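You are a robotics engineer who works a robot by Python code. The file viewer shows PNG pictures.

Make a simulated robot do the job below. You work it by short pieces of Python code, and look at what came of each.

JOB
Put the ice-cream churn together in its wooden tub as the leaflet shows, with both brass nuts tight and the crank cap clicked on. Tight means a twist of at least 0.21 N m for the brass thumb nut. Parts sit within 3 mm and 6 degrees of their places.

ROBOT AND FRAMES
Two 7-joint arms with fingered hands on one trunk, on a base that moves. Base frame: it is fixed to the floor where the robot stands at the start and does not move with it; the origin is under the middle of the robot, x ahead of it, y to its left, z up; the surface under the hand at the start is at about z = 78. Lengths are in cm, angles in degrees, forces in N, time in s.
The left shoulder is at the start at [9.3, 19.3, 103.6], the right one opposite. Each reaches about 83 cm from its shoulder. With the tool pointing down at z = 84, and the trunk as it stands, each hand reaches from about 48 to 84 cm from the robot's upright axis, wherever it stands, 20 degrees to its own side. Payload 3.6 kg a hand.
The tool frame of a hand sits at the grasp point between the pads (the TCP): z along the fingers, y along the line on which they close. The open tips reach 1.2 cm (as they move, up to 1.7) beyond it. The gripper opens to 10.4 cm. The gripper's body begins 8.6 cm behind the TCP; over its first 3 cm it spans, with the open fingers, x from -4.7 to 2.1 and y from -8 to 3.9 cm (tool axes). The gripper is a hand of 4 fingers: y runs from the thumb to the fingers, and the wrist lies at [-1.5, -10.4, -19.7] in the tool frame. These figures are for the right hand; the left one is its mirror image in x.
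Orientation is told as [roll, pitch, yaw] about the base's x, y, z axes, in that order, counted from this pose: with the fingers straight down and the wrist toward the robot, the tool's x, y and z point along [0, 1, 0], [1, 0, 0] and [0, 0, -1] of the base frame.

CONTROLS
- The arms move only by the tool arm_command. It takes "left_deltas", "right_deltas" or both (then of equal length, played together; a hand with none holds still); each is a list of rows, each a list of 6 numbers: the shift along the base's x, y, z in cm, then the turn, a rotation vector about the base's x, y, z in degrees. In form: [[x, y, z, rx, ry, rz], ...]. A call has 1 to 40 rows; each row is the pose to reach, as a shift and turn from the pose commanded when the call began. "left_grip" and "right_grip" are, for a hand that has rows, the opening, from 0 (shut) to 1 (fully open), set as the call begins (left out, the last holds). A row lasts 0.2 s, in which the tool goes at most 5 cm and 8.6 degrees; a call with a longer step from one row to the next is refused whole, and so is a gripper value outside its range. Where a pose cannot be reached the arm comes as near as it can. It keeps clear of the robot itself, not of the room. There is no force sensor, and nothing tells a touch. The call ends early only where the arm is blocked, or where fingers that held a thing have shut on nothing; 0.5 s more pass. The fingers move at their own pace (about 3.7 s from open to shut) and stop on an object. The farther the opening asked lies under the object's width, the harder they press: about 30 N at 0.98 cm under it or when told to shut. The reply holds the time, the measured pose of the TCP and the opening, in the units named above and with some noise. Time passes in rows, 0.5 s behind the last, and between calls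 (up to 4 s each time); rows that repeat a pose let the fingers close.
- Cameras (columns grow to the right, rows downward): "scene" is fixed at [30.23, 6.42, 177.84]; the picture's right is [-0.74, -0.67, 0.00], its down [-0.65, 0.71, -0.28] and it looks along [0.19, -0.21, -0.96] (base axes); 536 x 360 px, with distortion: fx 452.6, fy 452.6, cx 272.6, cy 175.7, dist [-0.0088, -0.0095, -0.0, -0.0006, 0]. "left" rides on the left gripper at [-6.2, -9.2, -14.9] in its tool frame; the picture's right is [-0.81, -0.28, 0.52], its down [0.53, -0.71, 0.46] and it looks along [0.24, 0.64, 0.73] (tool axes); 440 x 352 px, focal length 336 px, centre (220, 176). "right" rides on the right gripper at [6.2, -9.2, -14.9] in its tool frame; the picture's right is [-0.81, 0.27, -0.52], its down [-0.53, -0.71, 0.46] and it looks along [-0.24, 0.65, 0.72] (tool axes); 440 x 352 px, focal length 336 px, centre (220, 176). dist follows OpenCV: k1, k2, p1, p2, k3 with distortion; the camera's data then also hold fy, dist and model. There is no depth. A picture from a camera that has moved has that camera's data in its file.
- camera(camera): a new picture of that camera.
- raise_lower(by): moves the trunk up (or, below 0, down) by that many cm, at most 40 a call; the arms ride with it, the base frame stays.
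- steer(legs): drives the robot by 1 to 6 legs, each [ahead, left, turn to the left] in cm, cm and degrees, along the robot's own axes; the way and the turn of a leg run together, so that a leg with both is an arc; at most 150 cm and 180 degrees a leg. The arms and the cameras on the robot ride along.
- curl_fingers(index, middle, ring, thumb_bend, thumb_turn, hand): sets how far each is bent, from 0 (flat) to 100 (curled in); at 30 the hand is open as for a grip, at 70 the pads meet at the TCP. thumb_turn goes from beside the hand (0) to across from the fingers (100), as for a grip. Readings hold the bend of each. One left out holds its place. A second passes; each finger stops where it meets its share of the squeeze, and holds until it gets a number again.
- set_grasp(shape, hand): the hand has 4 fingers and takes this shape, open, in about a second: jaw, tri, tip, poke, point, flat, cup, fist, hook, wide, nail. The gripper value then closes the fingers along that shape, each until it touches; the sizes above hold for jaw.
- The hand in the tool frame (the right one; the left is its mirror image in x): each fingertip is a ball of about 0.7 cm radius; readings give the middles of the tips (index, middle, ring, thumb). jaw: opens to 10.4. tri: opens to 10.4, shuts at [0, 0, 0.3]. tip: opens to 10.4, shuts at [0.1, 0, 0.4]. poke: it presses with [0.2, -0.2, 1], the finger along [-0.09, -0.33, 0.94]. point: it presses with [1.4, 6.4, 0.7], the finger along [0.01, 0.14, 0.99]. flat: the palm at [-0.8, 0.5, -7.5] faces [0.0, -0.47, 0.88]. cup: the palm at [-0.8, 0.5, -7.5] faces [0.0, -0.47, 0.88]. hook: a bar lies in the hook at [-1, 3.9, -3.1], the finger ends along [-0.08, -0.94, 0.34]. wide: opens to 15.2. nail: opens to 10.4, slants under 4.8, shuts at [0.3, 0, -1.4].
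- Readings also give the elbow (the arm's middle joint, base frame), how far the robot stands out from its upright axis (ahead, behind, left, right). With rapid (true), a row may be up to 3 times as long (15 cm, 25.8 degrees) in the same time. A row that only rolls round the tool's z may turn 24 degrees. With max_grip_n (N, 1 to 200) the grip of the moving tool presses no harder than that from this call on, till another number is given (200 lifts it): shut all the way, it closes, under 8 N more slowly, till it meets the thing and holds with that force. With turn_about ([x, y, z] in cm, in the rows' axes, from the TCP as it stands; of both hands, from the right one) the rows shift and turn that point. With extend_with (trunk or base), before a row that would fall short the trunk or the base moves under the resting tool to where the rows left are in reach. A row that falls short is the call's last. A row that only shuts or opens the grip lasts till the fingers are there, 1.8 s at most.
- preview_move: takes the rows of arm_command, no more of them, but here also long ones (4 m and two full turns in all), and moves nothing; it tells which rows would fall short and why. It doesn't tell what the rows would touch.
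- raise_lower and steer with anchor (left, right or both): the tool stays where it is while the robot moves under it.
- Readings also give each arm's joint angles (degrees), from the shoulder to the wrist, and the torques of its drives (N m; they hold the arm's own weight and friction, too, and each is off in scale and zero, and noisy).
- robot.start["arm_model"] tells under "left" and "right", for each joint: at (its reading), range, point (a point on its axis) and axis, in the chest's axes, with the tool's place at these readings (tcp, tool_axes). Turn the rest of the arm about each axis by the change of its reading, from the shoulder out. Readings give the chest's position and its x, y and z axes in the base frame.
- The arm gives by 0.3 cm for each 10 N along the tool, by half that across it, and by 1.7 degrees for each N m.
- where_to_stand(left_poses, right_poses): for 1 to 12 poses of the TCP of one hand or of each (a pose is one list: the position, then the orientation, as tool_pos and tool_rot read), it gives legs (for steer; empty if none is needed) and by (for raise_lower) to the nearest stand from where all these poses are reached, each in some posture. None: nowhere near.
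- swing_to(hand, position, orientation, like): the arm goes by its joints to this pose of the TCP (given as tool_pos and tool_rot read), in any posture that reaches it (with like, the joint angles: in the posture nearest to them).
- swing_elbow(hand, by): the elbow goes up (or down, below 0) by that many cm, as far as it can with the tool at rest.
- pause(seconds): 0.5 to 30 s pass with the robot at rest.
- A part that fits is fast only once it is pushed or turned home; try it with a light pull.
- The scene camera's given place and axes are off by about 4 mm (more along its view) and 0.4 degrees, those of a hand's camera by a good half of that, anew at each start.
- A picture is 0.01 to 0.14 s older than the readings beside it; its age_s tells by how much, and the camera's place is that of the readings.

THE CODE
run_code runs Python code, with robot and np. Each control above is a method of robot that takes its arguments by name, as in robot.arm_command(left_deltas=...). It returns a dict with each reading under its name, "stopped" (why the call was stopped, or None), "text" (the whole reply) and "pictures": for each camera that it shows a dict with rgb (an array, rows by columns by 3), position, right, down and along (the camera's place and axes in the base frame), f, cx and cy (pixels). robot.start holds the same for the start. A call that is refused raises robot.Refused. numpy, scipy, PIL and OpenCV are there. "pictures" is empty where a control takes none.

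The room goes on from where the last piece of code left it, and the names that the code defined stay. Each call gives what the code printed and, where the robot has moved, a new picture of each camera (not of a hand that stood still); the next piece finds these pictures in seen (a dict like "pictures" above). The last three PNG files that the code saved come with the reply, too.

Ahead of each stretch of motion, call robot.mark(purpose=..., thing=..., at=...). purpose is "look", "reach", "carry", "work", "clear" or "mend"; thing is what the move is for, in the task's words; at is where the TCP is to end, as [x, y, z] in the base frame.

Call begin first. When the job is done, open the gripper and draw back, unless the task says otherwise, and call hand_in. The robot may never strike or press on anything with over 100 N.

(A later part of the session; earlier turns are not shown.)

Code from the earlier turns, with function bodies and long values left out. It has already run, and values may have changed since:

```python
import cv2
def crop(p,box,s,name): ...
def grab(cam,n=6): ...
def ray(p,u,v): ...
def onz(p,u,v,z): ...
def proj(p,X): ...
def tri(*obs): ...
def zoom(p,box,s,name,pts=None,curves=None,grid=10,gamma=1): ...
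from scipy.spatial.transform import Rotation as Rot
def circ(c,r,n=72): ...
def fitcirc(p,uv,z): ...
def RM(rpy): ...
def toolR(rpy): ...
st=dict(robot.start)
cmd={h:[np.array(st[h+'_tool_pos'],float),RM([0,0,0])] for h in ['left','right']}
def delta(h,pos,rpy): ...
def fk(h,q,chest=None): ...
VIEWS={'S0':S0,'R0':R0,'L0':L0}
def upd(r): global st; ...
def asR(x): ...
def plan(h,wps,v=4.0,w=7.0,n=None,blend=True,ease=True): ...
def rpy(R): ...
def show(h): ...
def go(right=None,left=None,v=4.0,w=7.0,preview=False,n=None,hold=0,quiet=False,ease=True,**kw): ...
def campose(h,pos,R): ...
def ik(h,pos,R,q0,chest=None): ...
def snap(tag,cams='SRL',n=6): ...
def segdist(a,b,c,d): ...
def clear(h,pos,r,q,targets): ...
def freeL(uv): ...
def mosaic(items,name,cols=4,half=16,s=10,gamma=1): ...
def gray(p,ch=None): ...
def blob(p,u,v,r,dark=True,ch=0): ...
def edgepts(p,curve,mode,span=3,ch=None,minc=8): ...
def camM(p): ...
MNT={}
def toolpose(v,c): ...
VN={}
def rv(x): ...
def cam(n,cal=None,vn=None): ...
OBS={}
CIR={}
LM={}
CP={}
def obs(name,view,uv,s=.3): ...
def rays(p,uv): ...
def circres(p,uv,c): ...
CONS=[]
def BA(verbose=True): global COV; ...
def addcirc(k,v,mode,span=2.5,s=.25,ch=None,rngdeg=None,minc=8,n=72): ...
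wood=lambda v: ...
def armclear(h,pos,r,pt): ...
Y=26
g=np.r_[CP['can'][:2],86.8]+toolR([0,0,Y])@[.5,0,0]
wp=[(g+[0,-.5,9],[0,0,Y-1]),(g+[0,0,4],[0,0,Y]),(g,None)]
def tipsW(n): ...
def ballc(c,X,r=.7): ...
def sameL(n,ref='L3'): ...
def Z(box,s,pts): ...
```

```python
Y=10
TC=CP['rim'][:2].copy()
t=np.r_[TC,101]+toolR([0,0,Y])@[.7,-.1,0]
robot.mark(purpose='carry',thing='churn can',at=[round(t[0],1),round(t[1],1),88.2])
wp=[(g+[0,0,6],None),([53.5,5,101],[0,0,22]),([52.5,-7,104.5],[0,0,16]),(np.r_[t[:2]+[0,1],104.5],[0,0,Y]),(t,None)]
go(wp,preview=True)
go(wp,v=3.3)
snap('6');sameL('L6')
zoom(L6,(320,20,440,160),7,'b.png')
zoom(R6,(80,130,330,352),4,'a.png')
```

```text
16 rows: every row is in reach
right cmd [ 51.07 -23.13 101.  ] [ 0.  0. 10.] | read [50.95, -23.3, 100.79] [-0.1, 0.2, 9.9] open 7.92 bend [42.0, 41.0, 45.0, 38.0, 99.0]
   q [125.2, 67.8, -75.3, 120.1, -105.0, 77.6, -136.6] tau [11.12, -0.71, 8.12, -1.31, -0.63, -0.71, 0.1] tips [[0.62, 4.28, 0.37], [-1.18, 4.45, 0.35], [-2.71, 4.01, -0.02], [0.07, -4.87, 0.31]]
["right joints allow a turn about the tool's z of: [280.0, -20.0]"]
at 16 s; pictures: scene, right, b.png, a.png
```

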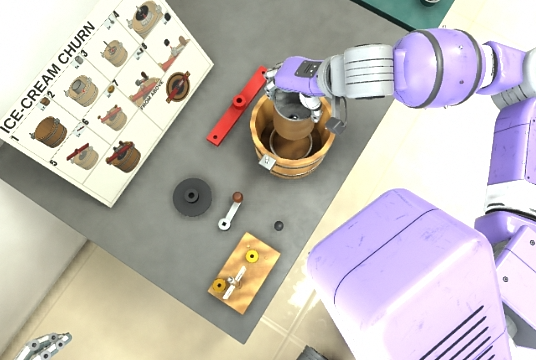

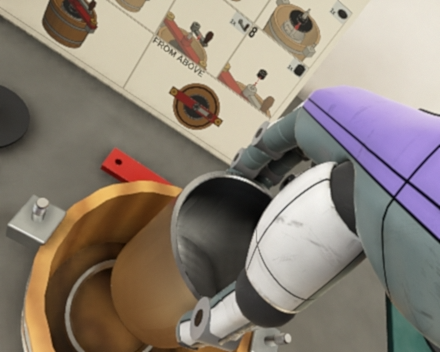

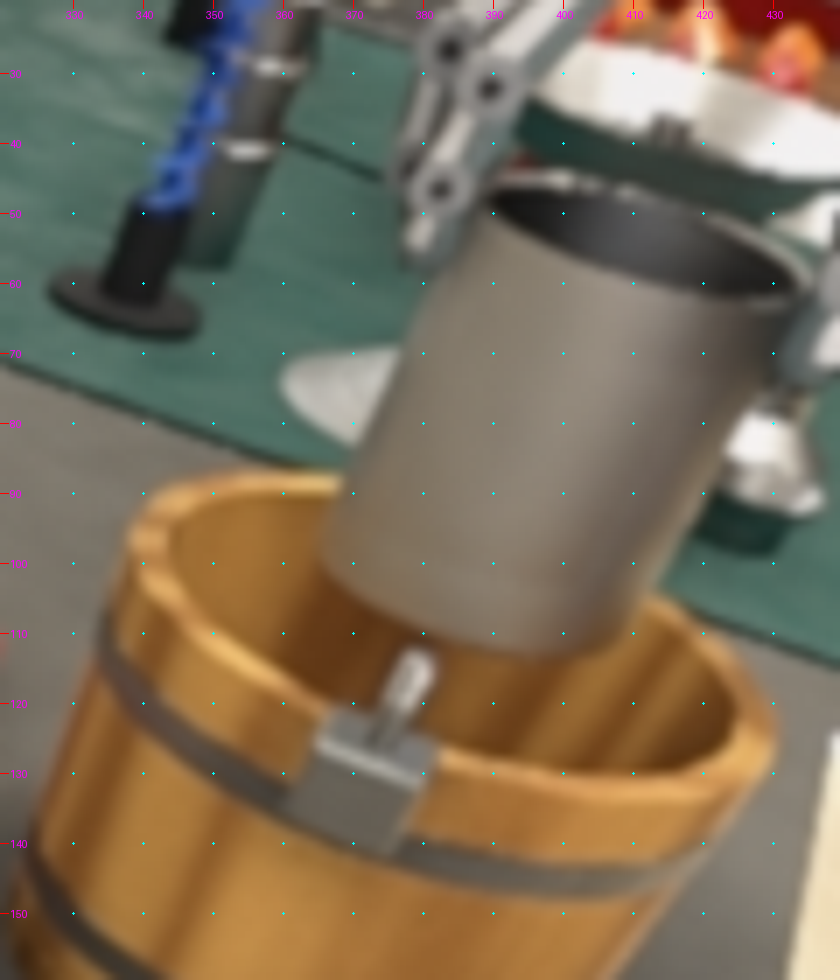

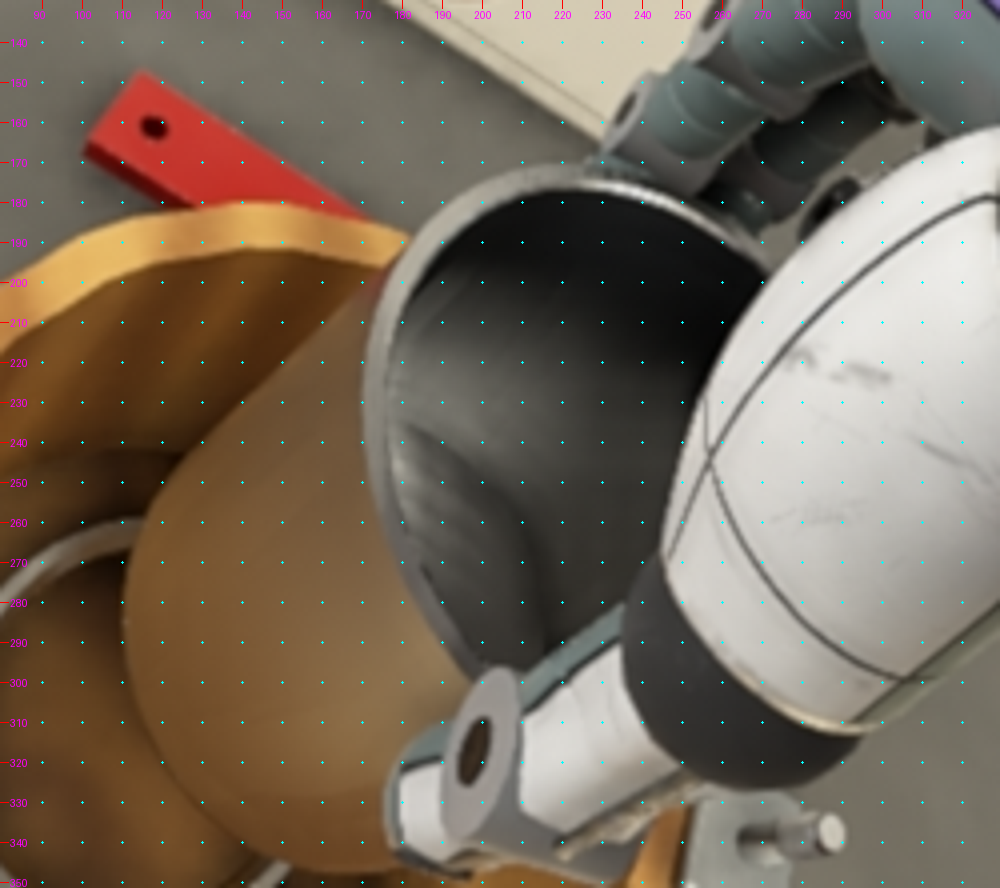

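```python
for n in['L4','L5','L6']: VIEWS[n].pop('tp',None);VN.pop(n,None)
RAD=dict(hL=.42,hR=.42,boss=.6,lid=.6,hub=.5,nut1=.42,nut2=.42)
def auto(v,names,s=.25):
    c=cam(v)
    for k in names:
        uv=proj(c,LM[k]);r=RAD[k]*c['f']/((LM[k]-c['position'])@c['along'])*1.5+1.3
        b=blob(VIEWS[v],*uv,r);obs(k,v,b,s);print(v,k,np.array(b)-uv,end='; ')
    print()
def track(v,ref,names,half=7,s=None):
    a=gray(VIEWS[ref]).astype(np.uint8);b=gray(VIEWS[v]);b=np.clip(b*a.mean()/b.mean(),0,255).astype(np.uint8)
    for k in names:
        p0=OBS[k][ref][0].astype(np.float32).reshape(1,1,2)
        p1,ok,err=cv2.calcOpticalFlowPyrLK(a,b,p0,None,winSize=(2*half+1,)*2,maxLevel=1)
        obs(k,v,p1[0,0],s or OBS[k][ref][1]);print(k,(p1-p0)[0,0],end='; ')
    print()
auto('R6',['hL']);track('L6','L3',['hL','boss','hub','nut1','nut2','b1','b2','b3','b4','lugA','lfR'])
print(st['chest position'],st['left_tool_pos'],st['left_tool_rot'],st['left_joint angles'])
mosaic([('R6',proj(cam('R6'),LM[k]),k) for k in['studL','studR','lugA','lugB']]+[('L6',proj(cam('L6'),LM[k]),k) for k in['lid','studL']],'a.png',cols=3,half=18,s=10)
zoom(S6,(255,75,335,170),10,'b.png')
```

```text
R6 hL [ 0.23 -0.17]; 
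hL [-0.16 -1.72]; boss [ 0.17 -1.83]; hub [-0.05 -1.39]; nut1 [ 0.45 -1.59]; nut2 [-0.16 -1.45]; b1 [-0.3  -1.47]; b2 [-0.87 -0.91]; b3 [-0.46 -1.76]; b4 [-0.22 -2.01]; lugA [-0.41 -1.45]; lfR [-0.1  -1.92]; 
[6.32, 0.0, 112.4] [45.04, 34.02, 104.22] [-42.9, -4.8, -31.0] [77.4, 78.7, -26.5, 85.1, 133.3, -84.4, -10.8]
at 16 s; pictures: a.png, b.png
```

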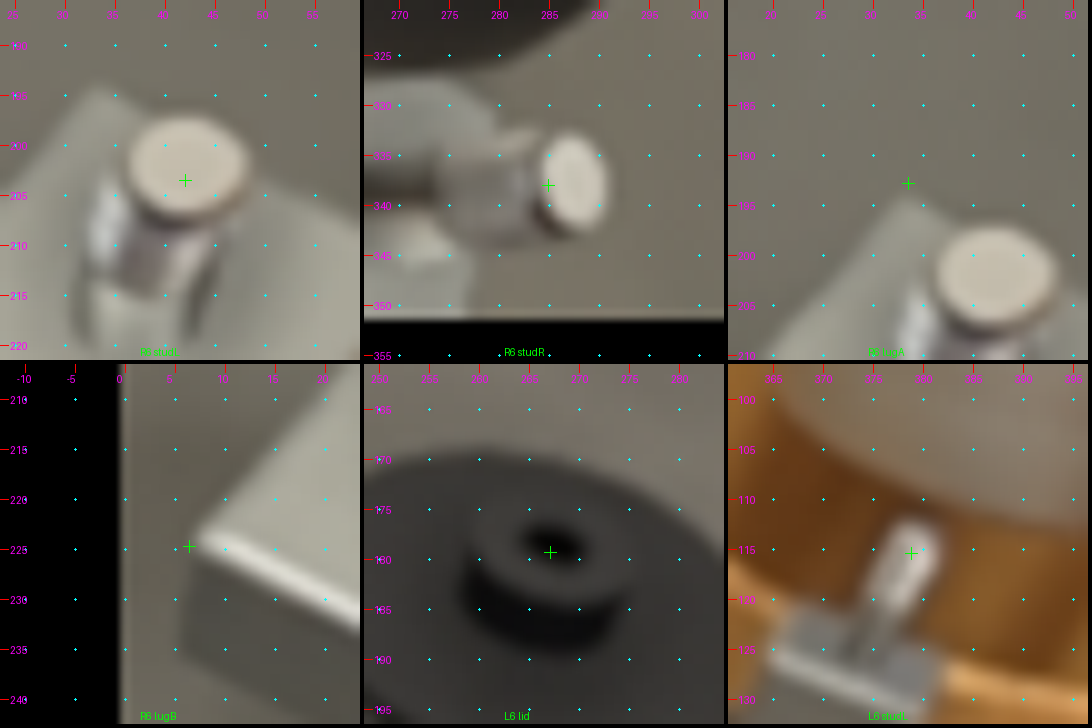

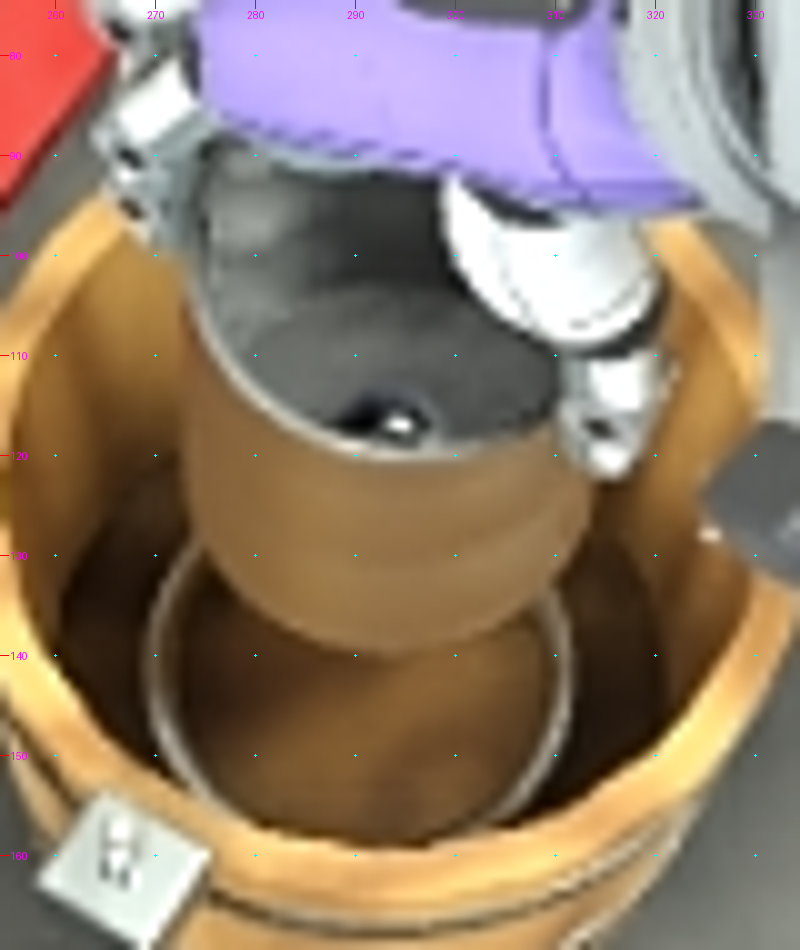

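```python
obs('studL','R6',(42.3,201.8),.3);obs('studR','R6',(287.4,337.4),.3);obs('lugA','R6',(33,193.7),1);obs('lugB','R6',(6.8,224.3),1)
obs('studL','R0',(51.7,273.9),.3);obs('studL','R1',(40.6,292.4),.3)
auto('L6',['lid']);addcirc('ring','R6','ridge',3,ch=2,s=.5,rngdeg=[(50,190)]);addcirc('rim','R6','down',3,ch=wood('R6'),s=.7,rngdeg=[(10,85)])
CP['cb']=np.array([51.3,-23.8,92.2,4.2]);CP['ct']=np.array([51.3,-23.8,102,4.05])
CIR['cb']={'R6':(Z((80,130),4,[(124,610),(128,560),(135,690),(170,765),(230,828),(300,862),(360,872)]),.6),'S6':(Z((255,75),10,[(200,535),(245,598),(320,641),(390,652),(460,638),(530,595),(580,530)]),.4),'L6':(Z((320,20),7,[(328,565),(370,605),(450,641),(530,657),(590,652),(630,630)]),.5)}
CIR['ct']={'R6':(Z((80,130),4,[(560,175),(470,200),(400,275),(376,400),(388,510),(430,620),(650,192),(720,228)]),.8),'S6':(Z((255,75),10,[(202,310),(240,375),(310,432),(400,455),(480,448),(540,425)]),.4),'L6':(Z((320,20),7,[(483,195),(540,180),(680,205),(805,275),(720,298),(580,262)]),.6)}
BA(['cb','ct','can','rim','ring','studL','studR','lid'])
print(cam('R6')['tool'][0],VN['R6'],R6['position']-toolpose(R6,'R')[1]@MNT['R'][0])
for n in ['R2','R3','R4','R5','R6']:
    v=VIEWS[n];p,T,_=fk('right',v['q'],v['chest']);print(n,'read',v['read'][0]-v['cmd'][0],'cam',v['position']-toolpose(v,'R')[1]@MNT['R'][0]-v['cmd'][0],'fk',p-v['cmd'][0],'ba',cam(n)['tool'][0]-v['cmd'][0],v['chest'][0])
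```

```text
L6 lid [-1.47  5.22]; 
cost 150.6 n 891
S [-0.04  0.08  0.03  0.03  0.39 -0.11] +- [0.21 0.21 0.17 0.12 0.12 0.09]
R [ 0.25  0.17  0.22  0.05  0.03 -0.15] +- [0.11 0.12 0.12 0.11 0.1  0.1 ]
L [-0.28  0.07 -0.23 -0.22 -0.13  0.13] +- [0.13 0.12 0.12 0.11 0.12 0.11]
lid [59.38  0.48 79.75] +- [0.14 0.12 0.16] {'S1': [-0.1, 0.0], 'R2': [0.1, 0.4], 'R3': [-0.4, 0.0], 'L6': [-0.2, -3.2]}
studL [ 49.58 -13.92  93.94] +- [0.13 0.11 0.14] {'R0': [0.2, 0.1], 'R1': [-0.3, -0.2], 'L3': [0.4, -0.9], 'R6': [-0.0, 0.1]}
studR [ 53.03 -33.69  93.94] +- [0.15 0.14 0.14] {'S4': [0.0, 0.0], 'L3': [0.3, -1.2], 'R6': [-0.2, -0.0]}
can [54.39 13.06 87.96  4.04] +- [0.12 0.1  0.11 0.01] {'S1': (58, 0.12), 'L0': (47, 0.13), 'R3': (73, 0.1), 'L3': (73, 0.11), 'L1': (42, 0.13), 'R4': (13, 0.32)}
ring [ 51.3  -23.8   80.48   4.74] +- [0.14 0.12 0.2  0.02] {'S1': (53, 0.14), 'R0': (53, 0.1), 'R1': (50, 0.05), 'R6': (24, 0.1)}
rim [ 51.3  -23.8   91.04   8.89] +- [0.14 0.12 0.15 0.04] {'S1': (51, 0.18), 'R0': (18, 0.28), 'R1': (27, 0.28), 'L3': (30, 0.15), 'R6': (9, 0.41)}
cb [ 51.42 -23.9   92.34   4.28] +- [0.15 0.12 0.15 0.07] {'R6': (7, 0.27), 'S6': (7, 0.12), 'L6': (6, 0.46)}
ct [ 51.27 -23.77 101.91   3.97] +- [0.14 0.13 0.14 0.05] {'R6': (8, 0.47), 'S6': (6, 0.13), 'L6': (6, 0.22)}
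[ 50.99 -23.22 100.85] [-0.01 -0.   -0.03  0.02 -0.02 -0.01] [ 50.97 -23.23 100.84]
R2 read [-0.06  0.12  0.05] cam [-0.14  0.17  0.03] fk [-0.09  0.19  0.01] ba [-0.08  0.06  0.03] [  6.28   0.13 112.18]
R3 read [ 0.04 -0.06  0.05] cam [-0.01 -0.1  -0.05] fk [-0.03  0.13 -0.03] ba [-0.01 -0.07 -0.02] [  6.29   0.13 112.13]
R4 read [-0.07  0.15 -0.09] cam [-0.15  0.03 -0.04] fk [-0.07  0.23 -0.13] ba [-0.05  0.11 -0.04] [  6.29   0.12 112.13]
R5 read [-0.08  0.16 -0.04] cam [-0.17  0.03  0.01] fk [-0.12  0.29 -0.06] ba [-0.09  0.06 -0.01] [  6.29   0.13 112.13]
R6 read [-0.12 -0.17 -0.21] cam [-0.1  -0.1  -0.16] fk [-0.04 -0.04 -0.07] ba [-0.08 -0.09 -0.15] [  6.32   0.   112.4 ]
at 16 s; pictures: none, as the robot has not moved
```

```python
obs('lid','L6',(267.5,178.6),.3)
def toolpose(v,c):
    if 'tp' in v: return v['tp']
    Tc=camM(v)@MNT[c][1].T;T=Rot.from_matrix([toolR(v['read'][1]),Tc]).mean().as_matrix()
    v['tp']=(np.mean([v['read'][0],v['position']-T@MNT[c][0]],0),T);return v['tp']
for v in VIEWS.values(): v.pop('tp',None)
BA(['cb','ct','can','rim','ring','studL','studR','lid'])
for z in(79,79.3,79.6,79.9): print(z,np.linalg.norm(onz(cam('R0'),115,290.3,z)[:2]-CP['ring'][:2]),np.linalg.norm(onz(cam('S1'),290,125,z)[:2]-CP['ring'][:2]))
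d=CP['ring'][:2]-CP['cb'][:2];print(d)
t=np.r_[cmd['right'][0][:2]+d,101-(CP['cb'][2]-79.35)]
go([(t+[0,0,2.5],None)],v=3,quiet=True)
go([(t,None)],v=.8)
snap('7')
zoom(S7,(245,75,345,175),9,'b.png',curves=[proj(cam('S7'),circ(np.r_[CP['ring'][:2],89.1],4.04))],grid=0)
zoom(R7,(60,130,330,352),4,'a.png',gamma=.6,curves=[proj(cam('R7'),circ(np.r_[CP['ring'][:2],89.1],4.04))],grid=0)
```

```text
cost 103.6 n 891
S [-0.03  0.07  0.02  0.01  0.42 -0.09] +- [0.21 0.21 0.17 0.12 0.12 0.09]
R [ 0.26  0.13  0.16  0.01  0.05 -0.13] +- [0.11 0.12 0.12 0.11 0.1  0.09]
L [-0.29  0.06 -0.19 -0.28 -0.1   0.07] +- [0.13 0.12 0.12 0.11 0.12 0.11]
lid [59.05  0.5  80.56] +- [0.14 0.12 0.14] {'S1': [-0.1, 0.1], 'R2': [0.1, -0.1], 'R3': [0.0, 0.1], 'L6': [0.0, 0.1]}
studL [ 49.52 -13.93  93.9 ] +- [0.13 0.11 0.14] {'R0': [0.3, 0.1], 'R1': [-0.3, -0.2], 'L3': [0.4, -0.8], 'R6': [-0.1, 0.1]}
studR [ 52.95 -33.74  93.91] +- [0.15 0.14 0.14] {'S4': [0.1, -0.0], 'L3': [0.4, -1.1], 'R6': [-0.2, -0.0]}
can [54.35 13.03 87.92  4.05] +- [0.12 0.1  0.11 0.01] {'S1': (58, 0.08), 'L0': (47, 0.12), 'R3': (73, 0.1), 'L3': (73, 0.14), 'L1': (42, 0.11), 'R4': (13, 0.32)}
ring [ 51.23 -23.83  80.4    4.75] +- [0.14 0.12 0.2  0.02] {'S1': (53, 0.13), 'R0': (53, 0.11), 'R1': (50, 0.06), 'R6': (24, 0.09)}
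rim [ 51.24 -23.83  91.     8.9 ] +- [0.14 0.12 0.15 0.04] {'S1': (51, 0.18), 'R0': (18, 0.26), 'R1': (27, 0.27), 'L3': (30, 0.17), 'R6': (9, 0.41)}
cb [ 51.36 -23.94  92.3    4.3 ] +- [0.15 0.12 0.15 0.07] {'R6': (7, 0.24), 'S6': (7, 0.15), 'L6': (6, 0.52)}
ct [ 51.23 -23.81 101.86   3.98] +- [0.14 0.13 0.14 0.05] {'R6': (8, 0.5), 'S6': (6, 0.13), 'L6': (6, 0.23)}
79 4.346464950620195 4.582280078318647
79.3 4.28226106813168 4.457305954396649
79.6 4.219636060316853 4.332382038849699
79.9 4.158661256298715 4.207512803842509
[-0.13  0.11]
["right joints allow a turn about the tool's z of: [320.0, -20.0]"]
right cmd [ 50.94 -23.02  88.05] [ 0.  0. 10.] | read [50.86, -22.93, 88.3] [-0.2, -0.1, 9.9] open 7.92 bend [42.0, 41.0, 45.0, 39.0, 99.0]
   q [112.2, 69.9, -85.1, 123.4, -123.1, 62.5, -129.2] tau [9.49, 1.66, 6.33, 0.75, -0.09, -0.38, 0.1] tips [[0.62, 4.28, 0.37], [-1.18, 4.45, 0.35], [-2.71, 4.01, -0.02], [0.06, -4.75, 0.25]]
["right joints allow a turn about the tool's z of: [320.0, -20.0]"]
at 19 s; pictures: scene, right, b.png, a.png
```

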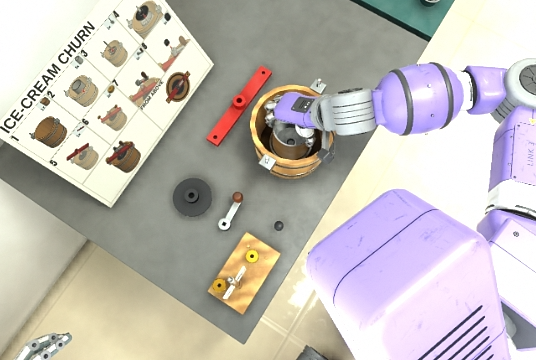

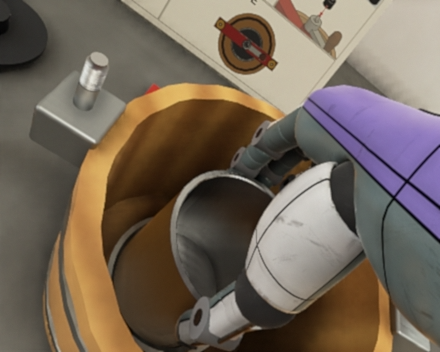

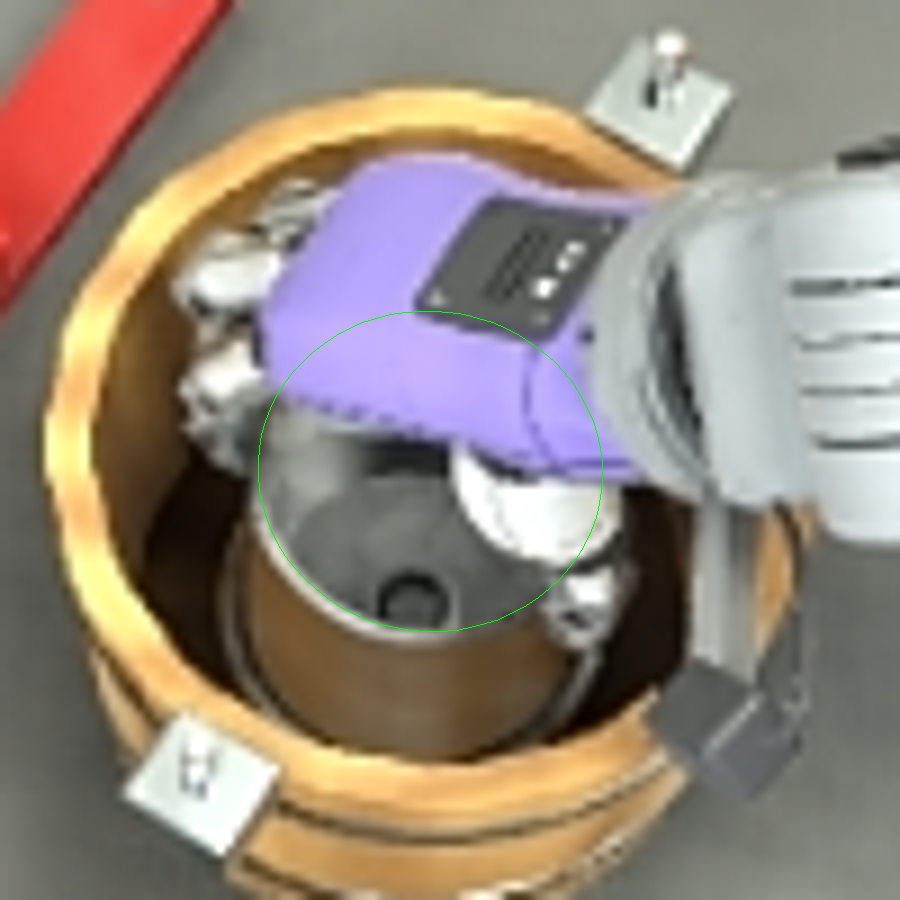

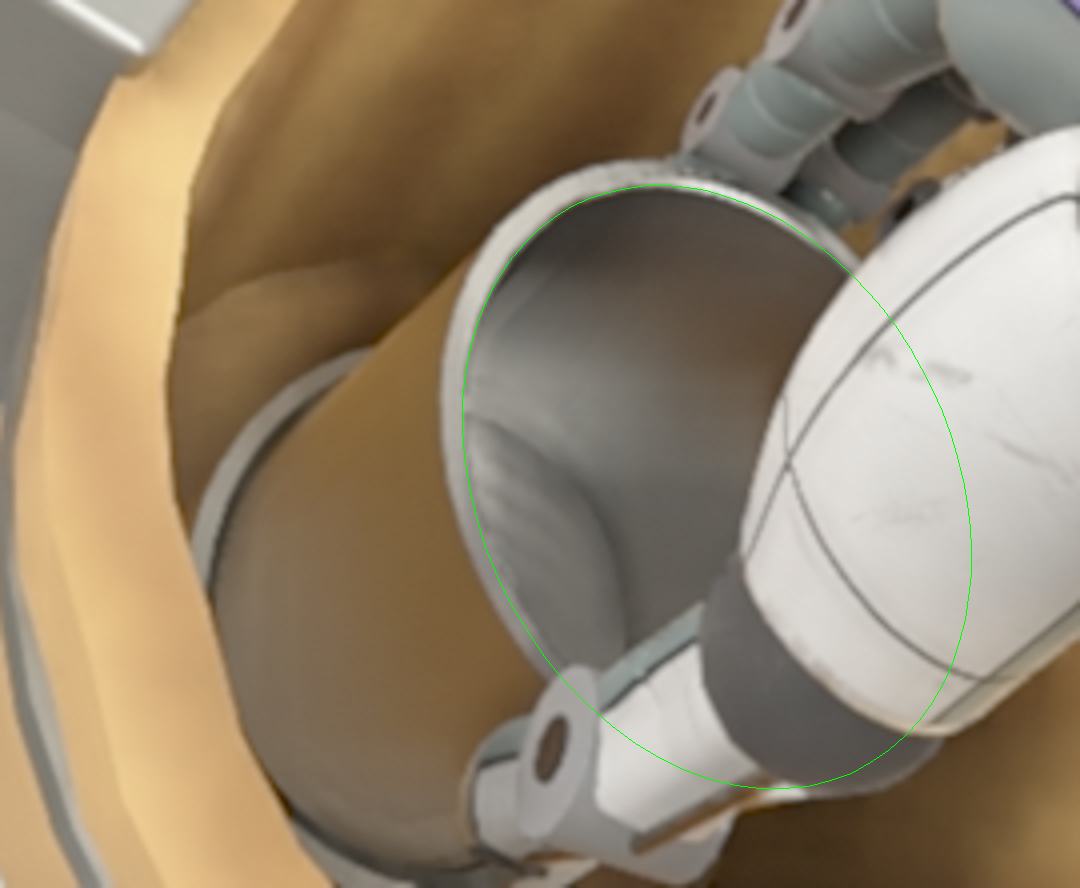

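```python
robot.mark(purpose='clear',thing='churn can',at=[50.9,-23,99])
go([(t+[0,0,.1],None)],right_grip=.92,quiet=True)
go([(t+[0,0,8],None),([48.5,-20,101],[0,0,10])],v=3.3)
snap('8')
print({k:onz(cam('S1'),*uv,z) for k,uv,z in[('e1',(244,266.5),86),('e2',(224,297.5),86)]})
zoom(R8,(0,130,330,352),4,'a.png',gamma=.8,curves=[proj(cam('R8'),circ(np.r_[CP['ring'][:2],89.4],4.04))],grid=0)
zoom(L8,(320,70,440,160),8,'b.png',curves=[proj(cam('L8'),circ(np.r_[CP['ring'][:2],89.4],4.04))],grid=0)
```

```text
["right joints allow a turn about the tool's z of: [320.0, -20.0]"]
right cmd [ 48.5 -20.  101. ] [ 0.  0. 10.] | read [48.24, -20.24, 101.09] [-0.3, -0.2, 9.9] open 9.64 bend [33.0, 33.0, 33.0, 33.0, 98.0]
   q [127.4, 66.6, -76.3, 127.2, -105.8, 80.2, -128.5] tau [10.38, -0.91, 6.82, -2.06, -0.46, -0.35, -0.05] tips [[0.64, 5.52, 0.39], [-1.14, 5.49, 0.44], [-2.87, 5.59, 0.07], [-0.04, -5.64, 0.26]]
["right joints allow a turn about the tool's z of: [320.0, -30.0]"]
{'e1': array([39.18,  4.08, 86.  ]), 'e2': array([37.98, 11.07, 86.  ])}
at 21 s; pictures: scene, right, a.png, b.png
```

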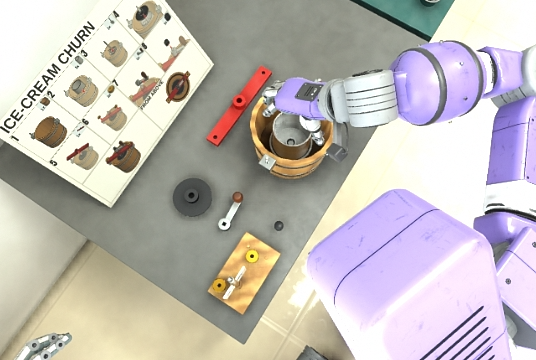

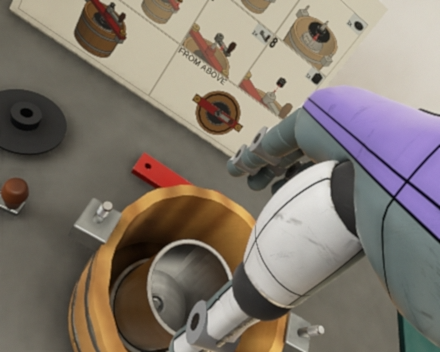

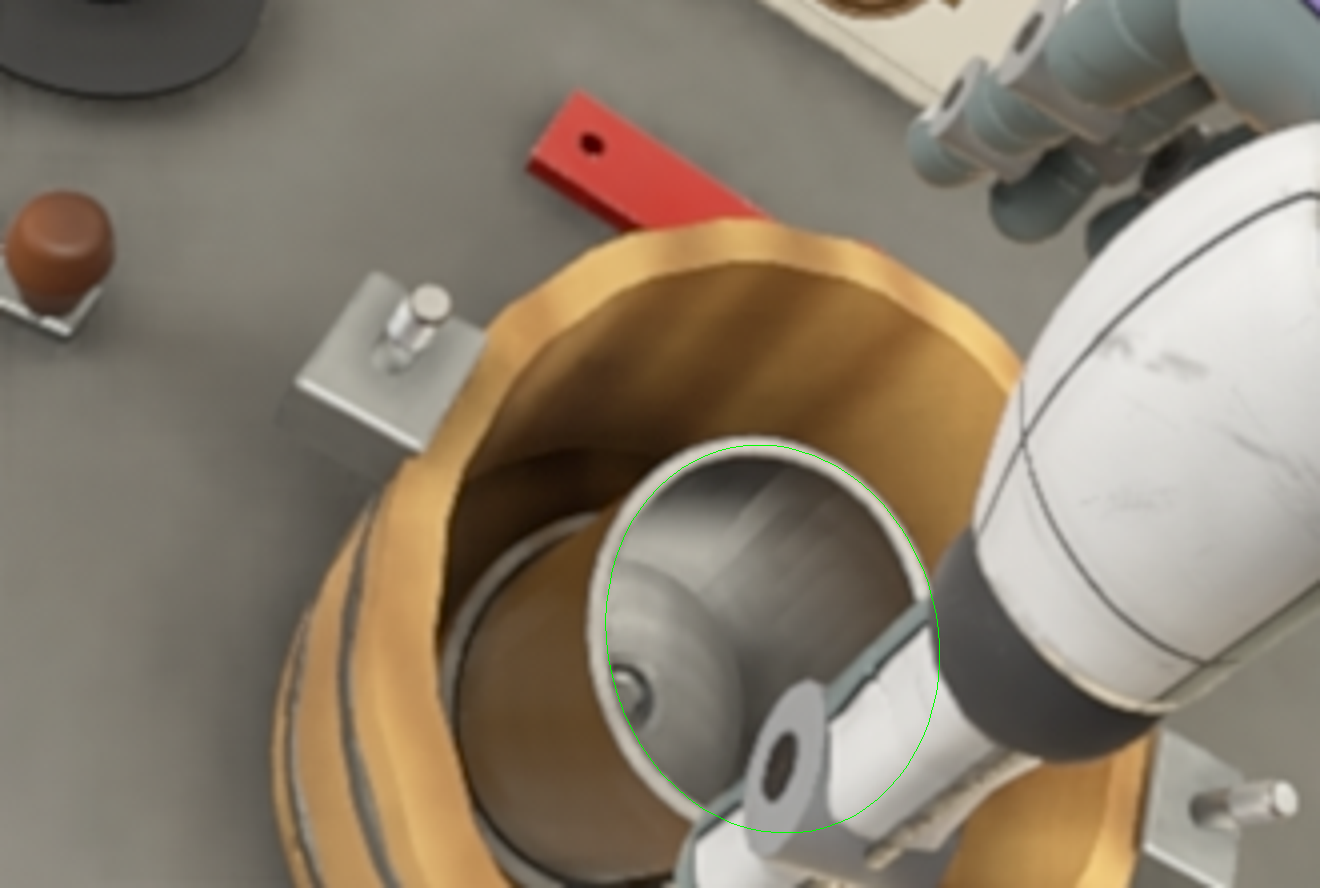

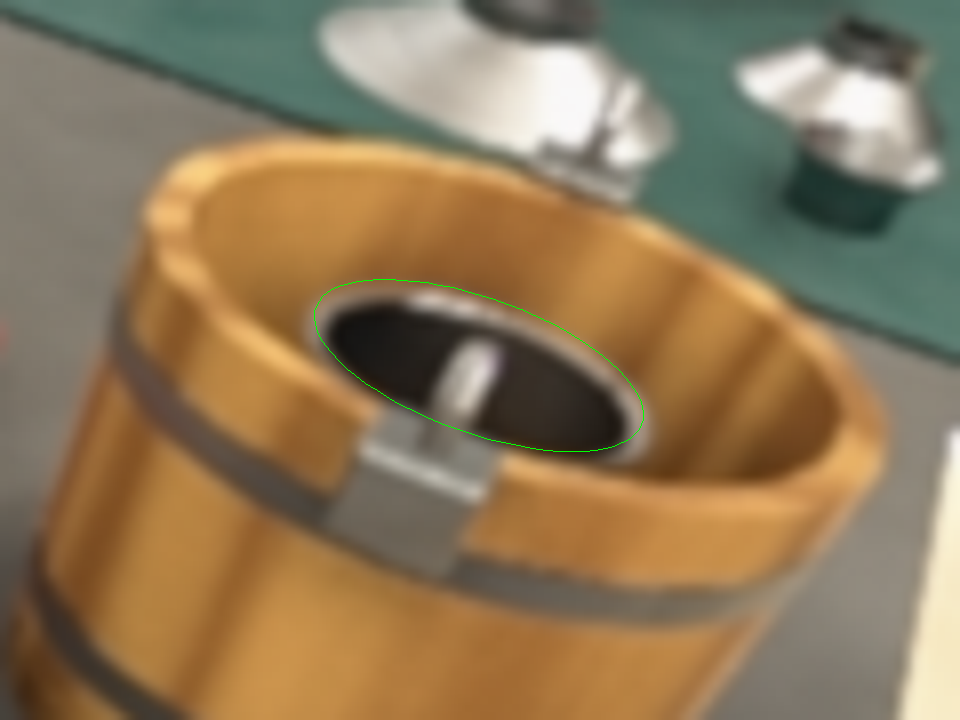

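```python
for k in('cb','ct'): CIR.pop(k)
auto('R8',['hL','lid']);track('L8','L6',['hL','boss','hub','nut1','nut2','b1','b3','b4','lugA','lfR','lid'])
obs('studL','R8',Z((0,130),4,[(431,302)])[0],.3);obs('studR','R8',Z((0,130),4,[(1285,799)])[0],.4)
CP['c2']=np.r_[CP['ring'][:2],89.3,4.05]
addcirc('c2','R8','ridge',4,ch=2,rngdeg=[(-60,160)]);addcirc('c2','S8','ridge',2.5,ch=2,rngdeg=[(0,200)]);addcirc('c2','L8','ridge',2.5,ch=2,rngdeg=[(-190,30)],s=.4)
CONS.append(lambda l,c:(c['c2'][3]-c['can'][3])/.02)
BA(['c2','can','rim','ring','studL','studR','dtop'])
zoom(S8,(265,105,320,165),16,'a.png',curves=[proj(cam('S8'),circ(CP['c2'][:3],4.05)),proj(cam('S8'),circ(np.r_[CP['c2'][:2],80.6],.9))],grid=5)
# dasher model overlay
c=cam('L8');D=LM['dtop']
zs=[97,96,95,94,93,92,90,88,86,84,82,81,80,79]
zoom(L8,(335,175,430,300),9,'b.png',pts=proj(c,[[D[0],D[1],z] for z in zs]),gamma=.8)
for v,uv in[('S1',(166.2,252.4)),('L0',(420.5,311.5)),('R3',(48,265.3))]: print([np.round(onz(cam(v),*uv,z)[:2]-CP['can'][:2],2) for z in(78.5,79,79.5)])
print('socket dia',np.linalg.norm(onz(cam('R3'),40.3,267,79)-onz(cam('R3'),56,263.5,79)))
```

```text
R8 hL [ 0.52 -0.41]; R8 lid [ 0.71 -0.2 ]; 
hL [-0.14 -0.15]; boss [-0.17 -0.04]; hub [ 0.01 -0.16]; nut1 [-0.16 -0.21]; nut2 [-0.12 -0.34]; b1 [-0.19 -0.16]; b3 [-0.   -0.26]; b4 [0.23 0.04]; lugA [ 0.05 -0.09]; lfR [-0.09 -0.  ]; lid [-0.19 -0.14]; 
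cost 122.6 n 1018
S [-0.06  0.03  0.02 -0.02  0.43 -0.12] +- [0.23 0.22 0.17 0.13 0.13 0.09]
R [ 0.27  0.13  0.15 -0.    0.   -0.13] +- [0.11 0.12 0.12 0.1  0.1  0.09]
L [-0.24  0.03 -0.21 -0.24 -0.06  0.05] +- [0.13 0.12 0.12 0.11 0.12 0.11]
studL [ 49.5  -13.91  93.97] +- [0.13 0.11 0.13] {'R0': [0.3, 0.1], 'R1': [-0.2, -0.2], 'L3': [0.5, -0.9], 'R6': [-0.1, 0.0], 'R8': [0.0, 0.1]}
dtop [38.58  7.62 97.23] +- [0.13 0.16 0.15] {'S1': [-0.2, -0.2], 'L3': [0.1, 0.1]}
studR [ 52.92 -33.7   93.97] +- [0.14 0.13 0.13] {'S4': [0.2, -0.0], 'L3': [0.5, -1.2], 'R6': [-0.0, 0.1], 'R8': [-0.4, -0.3]}
can [54.33 13.04 87.92  4.05] +- [0.12 0.1  0.11 0.01] {'S1': (58, 0.07), 'L0': (47, 0.11), 'R3': (73, 0.1), 'L3': (73, 0.13), 'L1': (42, 0.12), 'R4': (13, 0.33)}
ring [ 51.21 -23.8   80.45   4.75] +- [0.14 0.12 0.19 0.02] {'S1': (53, 0.12), 'R0': (53, 0.1), 'R1': (50, 0.06), 'R6': (24, 0.09)}
rim [ 51.21 -23.8   91.05   8.89] +- [0.14 0.12 0.15 0.03] {'S1': (51, 0.17), 'R0': (18, 0.27), 'R1': (27, 0.26), 'L3': (30, 0.17), 'R6': (9, 0.39)}
c2 [ 51.14 -23.68  89.18   4.05] +- [0.14 0.12 0.15 0.02] {'R8': (43, 0.13), 'S8': (36, 0.45), 'L8': (45, 0.16)}
[array([0.14, 0.04]), array([0.02, 0.01]), array([-0.11, -0.03])]
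[array([ 0.08, -0.02]), array([ 0.01, -0.01]), array([-0.07, -0.  ])]
[array([0.19, 0.08]), array([0.06, 0.03]), array([-0.07, -0.02])]
socket dia 1.7125005145644954
at 21 s; pictures: a.png, b.png
```

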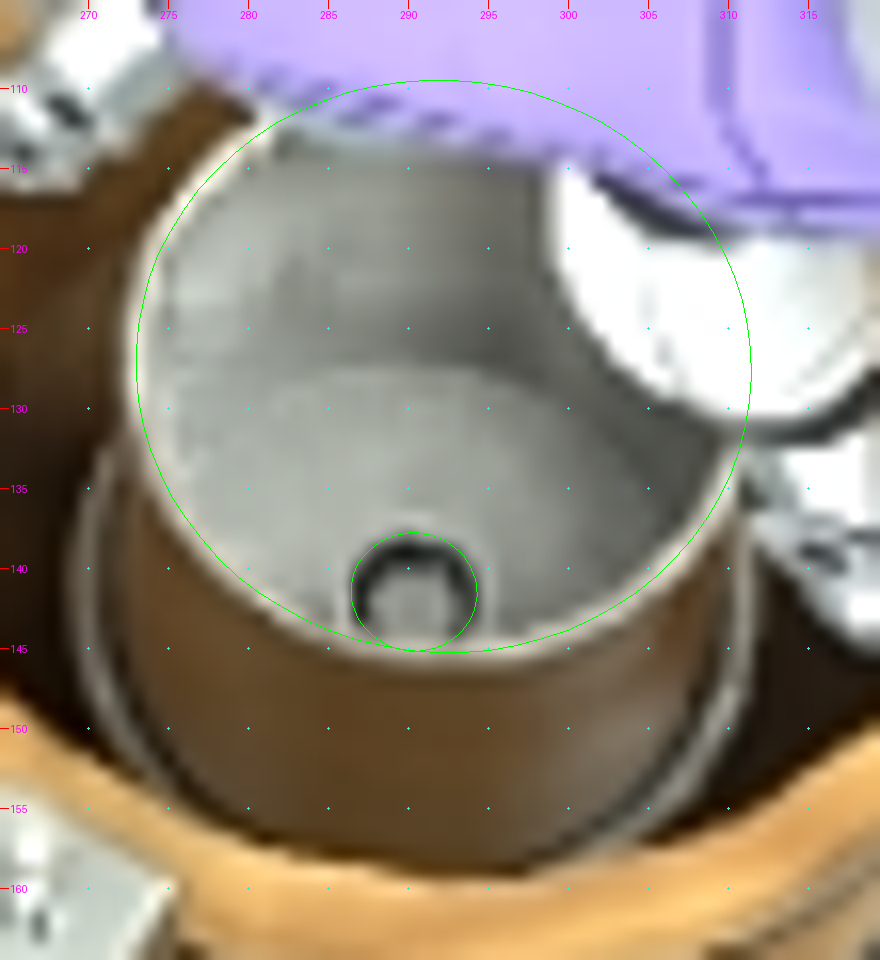

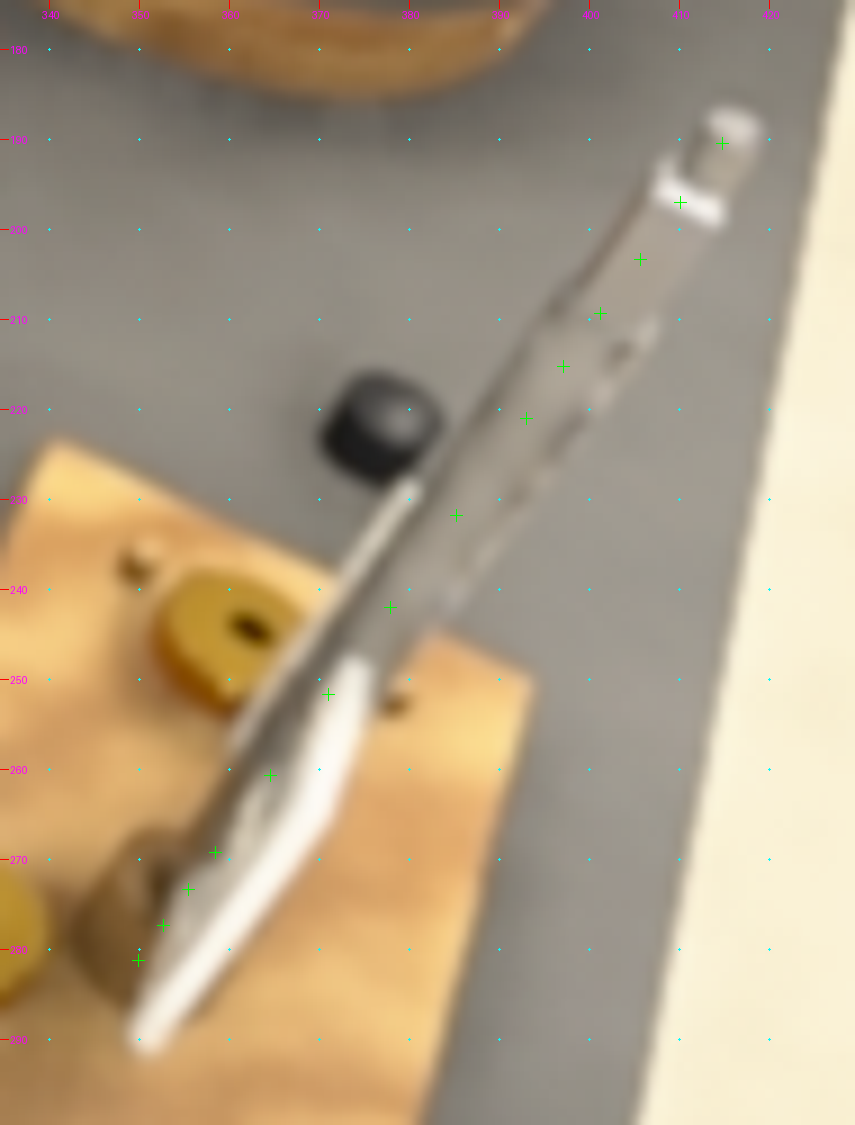

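```python
Y=9.8
h=np.r_[D[:2],101]
wp=[([44,-4,103],[0,0,Y]),(h+[.5,-1,1.5],None),(h,None)]
r=go(wp+[(h-[0,0,6],None)],preview=True)
if r['text'].startswith('every'):
    robot.mark(purpose='reach',thing='dasher',at=[38.6,7.6,95.3])
    upd(robot.set_grasp(shape='tri',hand='right'));show('right')
    go(wp,right_grip=.3,v=3.3)
    snap('9')
    zoom(R9,(60,130,330,352),4,'a.png',gamma=.8,pts=proj(cam('R9'),[[D[0],D[1],z] for z in zs]),grid=0)
```

```text
12 rows: every row is in reach
right cmd [ 48.5 -20.  101. ] [ 0.  0. 10.] | read [48.28, -20.26, 101.05] [-0.2, -0.1, 9.9] open 9.8 bend [31.0, 30.0, 93.0, 34.0, 97.0]
   q [127.3, 66.6, -76.3, 127.1, -105.8, 80.2, -128.6] tau [10.12, -0.68, 7.09, -1.97, -0.52, -0.35, 0.01] tips [[0.81, 5.74, 0.41], [-0.93, 5.79, 0.41], [-2.45, -0.66, -5.23], [-0.03, -5.87, 0.22]]
right cmd [ 38.58   7.62 101.  ] [0.  0.  9.8] | read [38.53, 7.62, 100.97] [-0.3, -0.1, 9.8] open 3.16 bend [58.0, 58.0, 95.0, 57.0, 100.0]
   q [138.9, 12.2, -83.8, 125.4, -106.9, 97.0, -77.9] tau [11.72, 1.29, 6.23, -2.58, -0.73, 0.11, 0.02] tips [[0.95, 2.17, 0.39], [-0.9, 2.18, 0.41], [-2.57, -0.73, -5.53], [-0.05, -2.34, 0.4]]
["right joints allow a turn about the tool's z of: [280.0, -70.0]"]
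at 25 s; pictures: scene, right, a.png
```

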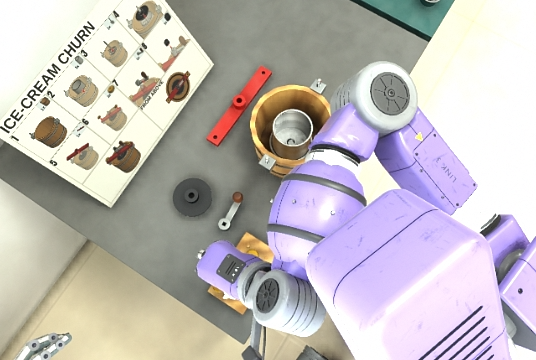

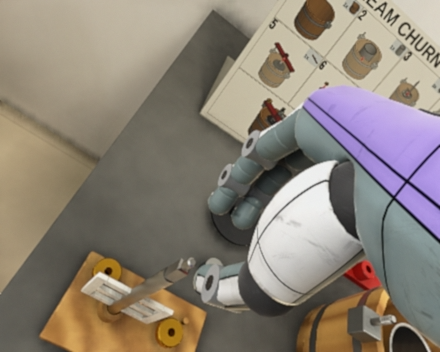

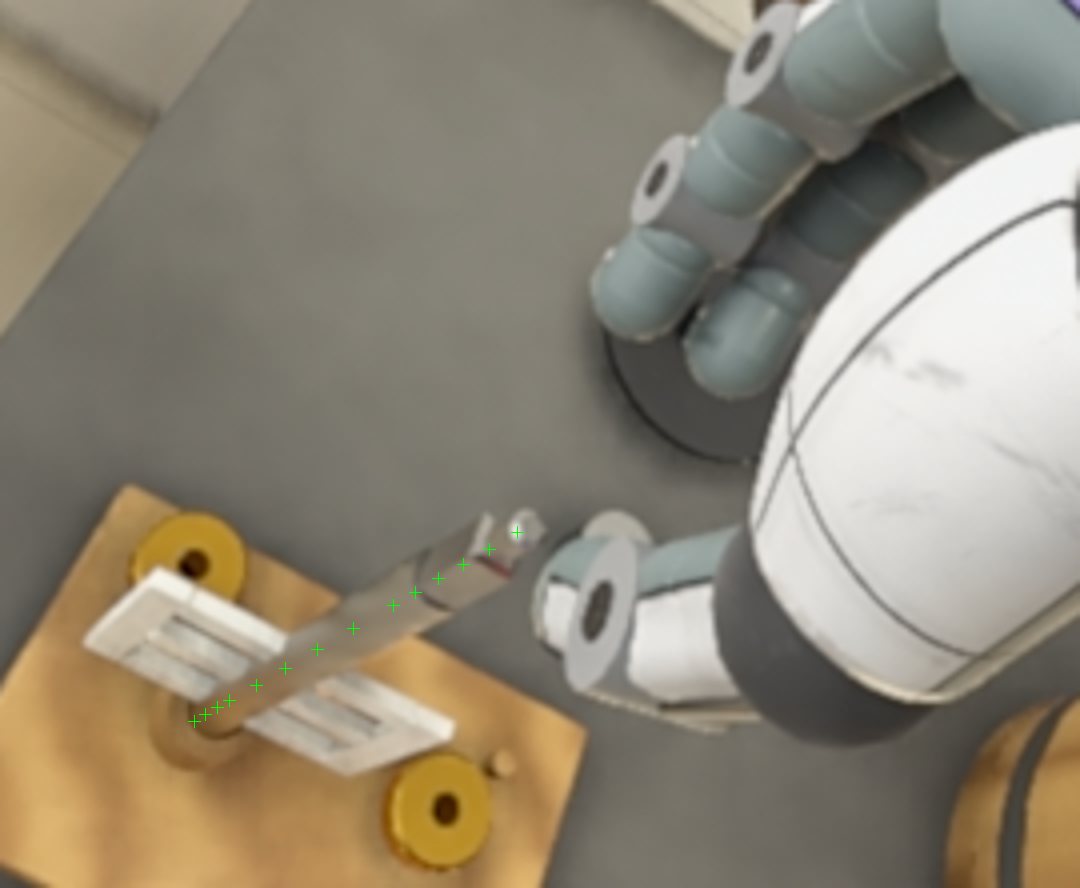

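```python
auto('R9',['nut1']);obs('dtop','R9',Z((60,130),4,[(523,528)])[0],.8)
for k,xy in dict(b4=(129,482),b1=(588,730)).items(): obs(k,'R9',Z((60,130),4,[xy])[0],.7)
addcirc('c2','S9','ridge',2.5,ch=2);CIR['c2'].pop('S8')
BA(['c2','ring','dtop','nut1','nut2'])
D=LM['dtop'].copy()
print('blade corners',[onz(cam('R9'),*uv,z) for uv,z in zip(Z((60,130),4,[(160,572),(452,731),(86,640),(349,772)]),(86.3,86.3,81.3,81.3))])
err=cam('R9')['tool'][0]-cmd['right'][0];print(err)
g=np.r_[D[:2]-err[:2],93.4]
go([(g,None)],v=2.5)
go([(None,None)],right_grip=0.0,max_grip_n=14)
snap('10')
zoom(R10,(60,130,330,352),4,'a.png',gamma=.8,pts=proj(cam('R10'),[[D[0],D[1],z] for z in zs]),grid=0)
zoom(L10,(320,150,440,300),7,'b.png',pts=proj(cam('L10'),[[D[0],D[1],z] for z in zs]),gamma=.8,grid=0)
```

```text
R9 nut1 [ 0.64 -0.25]; 
cost 114.1 n 1059
S [-0.05  0.02  0.03 -0.03  0.43 -0.12] +- [0.22 0.22 0.15 0.13 0.13 0.08]
R [ 0.29  0.13  0.15 -0.01  0.01 -0.12] +- [0.1  0.12 0.12 0.1  0.1  0.08]
L [-0.23  0.03 -0.19 -0.23 -0.06  0.05] +- [0.12 0.12 0.12 0.11 0.11 0.1 ]
nut1 [40.03  1.21 80.58] +- [0.12 0.11 0.11] {'S1': [0.1, -0.0], 'L3': [0.3, -0.1], 'L6': [-0.3, 0.0], 'L8': [-0.2, -0.0], 'R9': [-0.1, 0.1]}
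nut2 [40.99 10.26 80.57] +- [0.12 0.1  0.11] {'S1': [-0.1, 0.0], 'L3': [0.0, -0.1], 'L6': [0.0, -0.0], 'L8': [0.1, 0.0]}
dtop [38.57  7.66 97.22] +- [0.13 0.11 0.13] {'S1': [-0.3, 0.0], 'L3': [0.1, 0.4], 'R9': [0.3, -0.0]}
ring [ 51.2  -23.78  80.45   4.75] +- [0.14 0.11 0.19 0.02] {'S1': (53, 0.11), 'R0': (53, 0.1), 'R1': (50, 0.06), 'R6': (24, 0.09)}
c2 [ 51.13 -23.66  89.18   4.05] +- [0.14 0.11 0.15 0.02] {'R8': (43, 0.14), 'L8': (45, 0.15), 'S9': (63, 0.19)}
blade corners [array([38.44, 11.06, 86.3 ]), array([39.56,  3.8 , 86.3 ]), array([37.91, 11.15, 81.3 ]), array([39.11,  4.09, 81.3 ])]
[-0.08  0.01 -0.08]
right cmd [38.65  7.65 93.4 ] [0.  0.  9.8] | read [38.64, 7.71, 93.31] [-0.2, -0.1, 9.8] open 3.16 bend [58.0, 58.0, 95.0, 57.0, 100.0]
   q [131.6, 11.0, -93.7, 128.5, -119.0, 94.2, -72.2] tau [12.37, 0.58, 6.69, -1.08, -0.6, 0.26, 0.04] tips [[0.95, 2.17, 0.39], [-0.9, 2.18, 0.41], [-2.57, -0.73, -5.53], [-0.05, -2.34, 0.4]]
["right joints allow a turn about the tool's z of: [290.0, -70.0]"]
right cmd [38.65  7.65 93.4 ] [0.  0.  9.8] | read [38.64, 7.7, 93.29] [-0.2, -0.2, 9.8] open 0.21 bend [71.0, 68.0, 99.0, 68.0, 100.0]
   q [131.6, 11.0, -93.7, 128.5, -119.0, 94.3, -72.2] tau [12.9, 0.0, 6.88, -1.24, -0.69, 0.24, -0.03] tips [[0.8, 0.39, 0.39], [-0.82, 0.89, 0.33], [-2.47, -0.61, -6.11], [0.0, -1.06, 0.18]]
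["right joints allow a turn about the tool's z of: [290.0, -70.0]"]
at 28 s; pictures: scene, right, a.png, b.png
```

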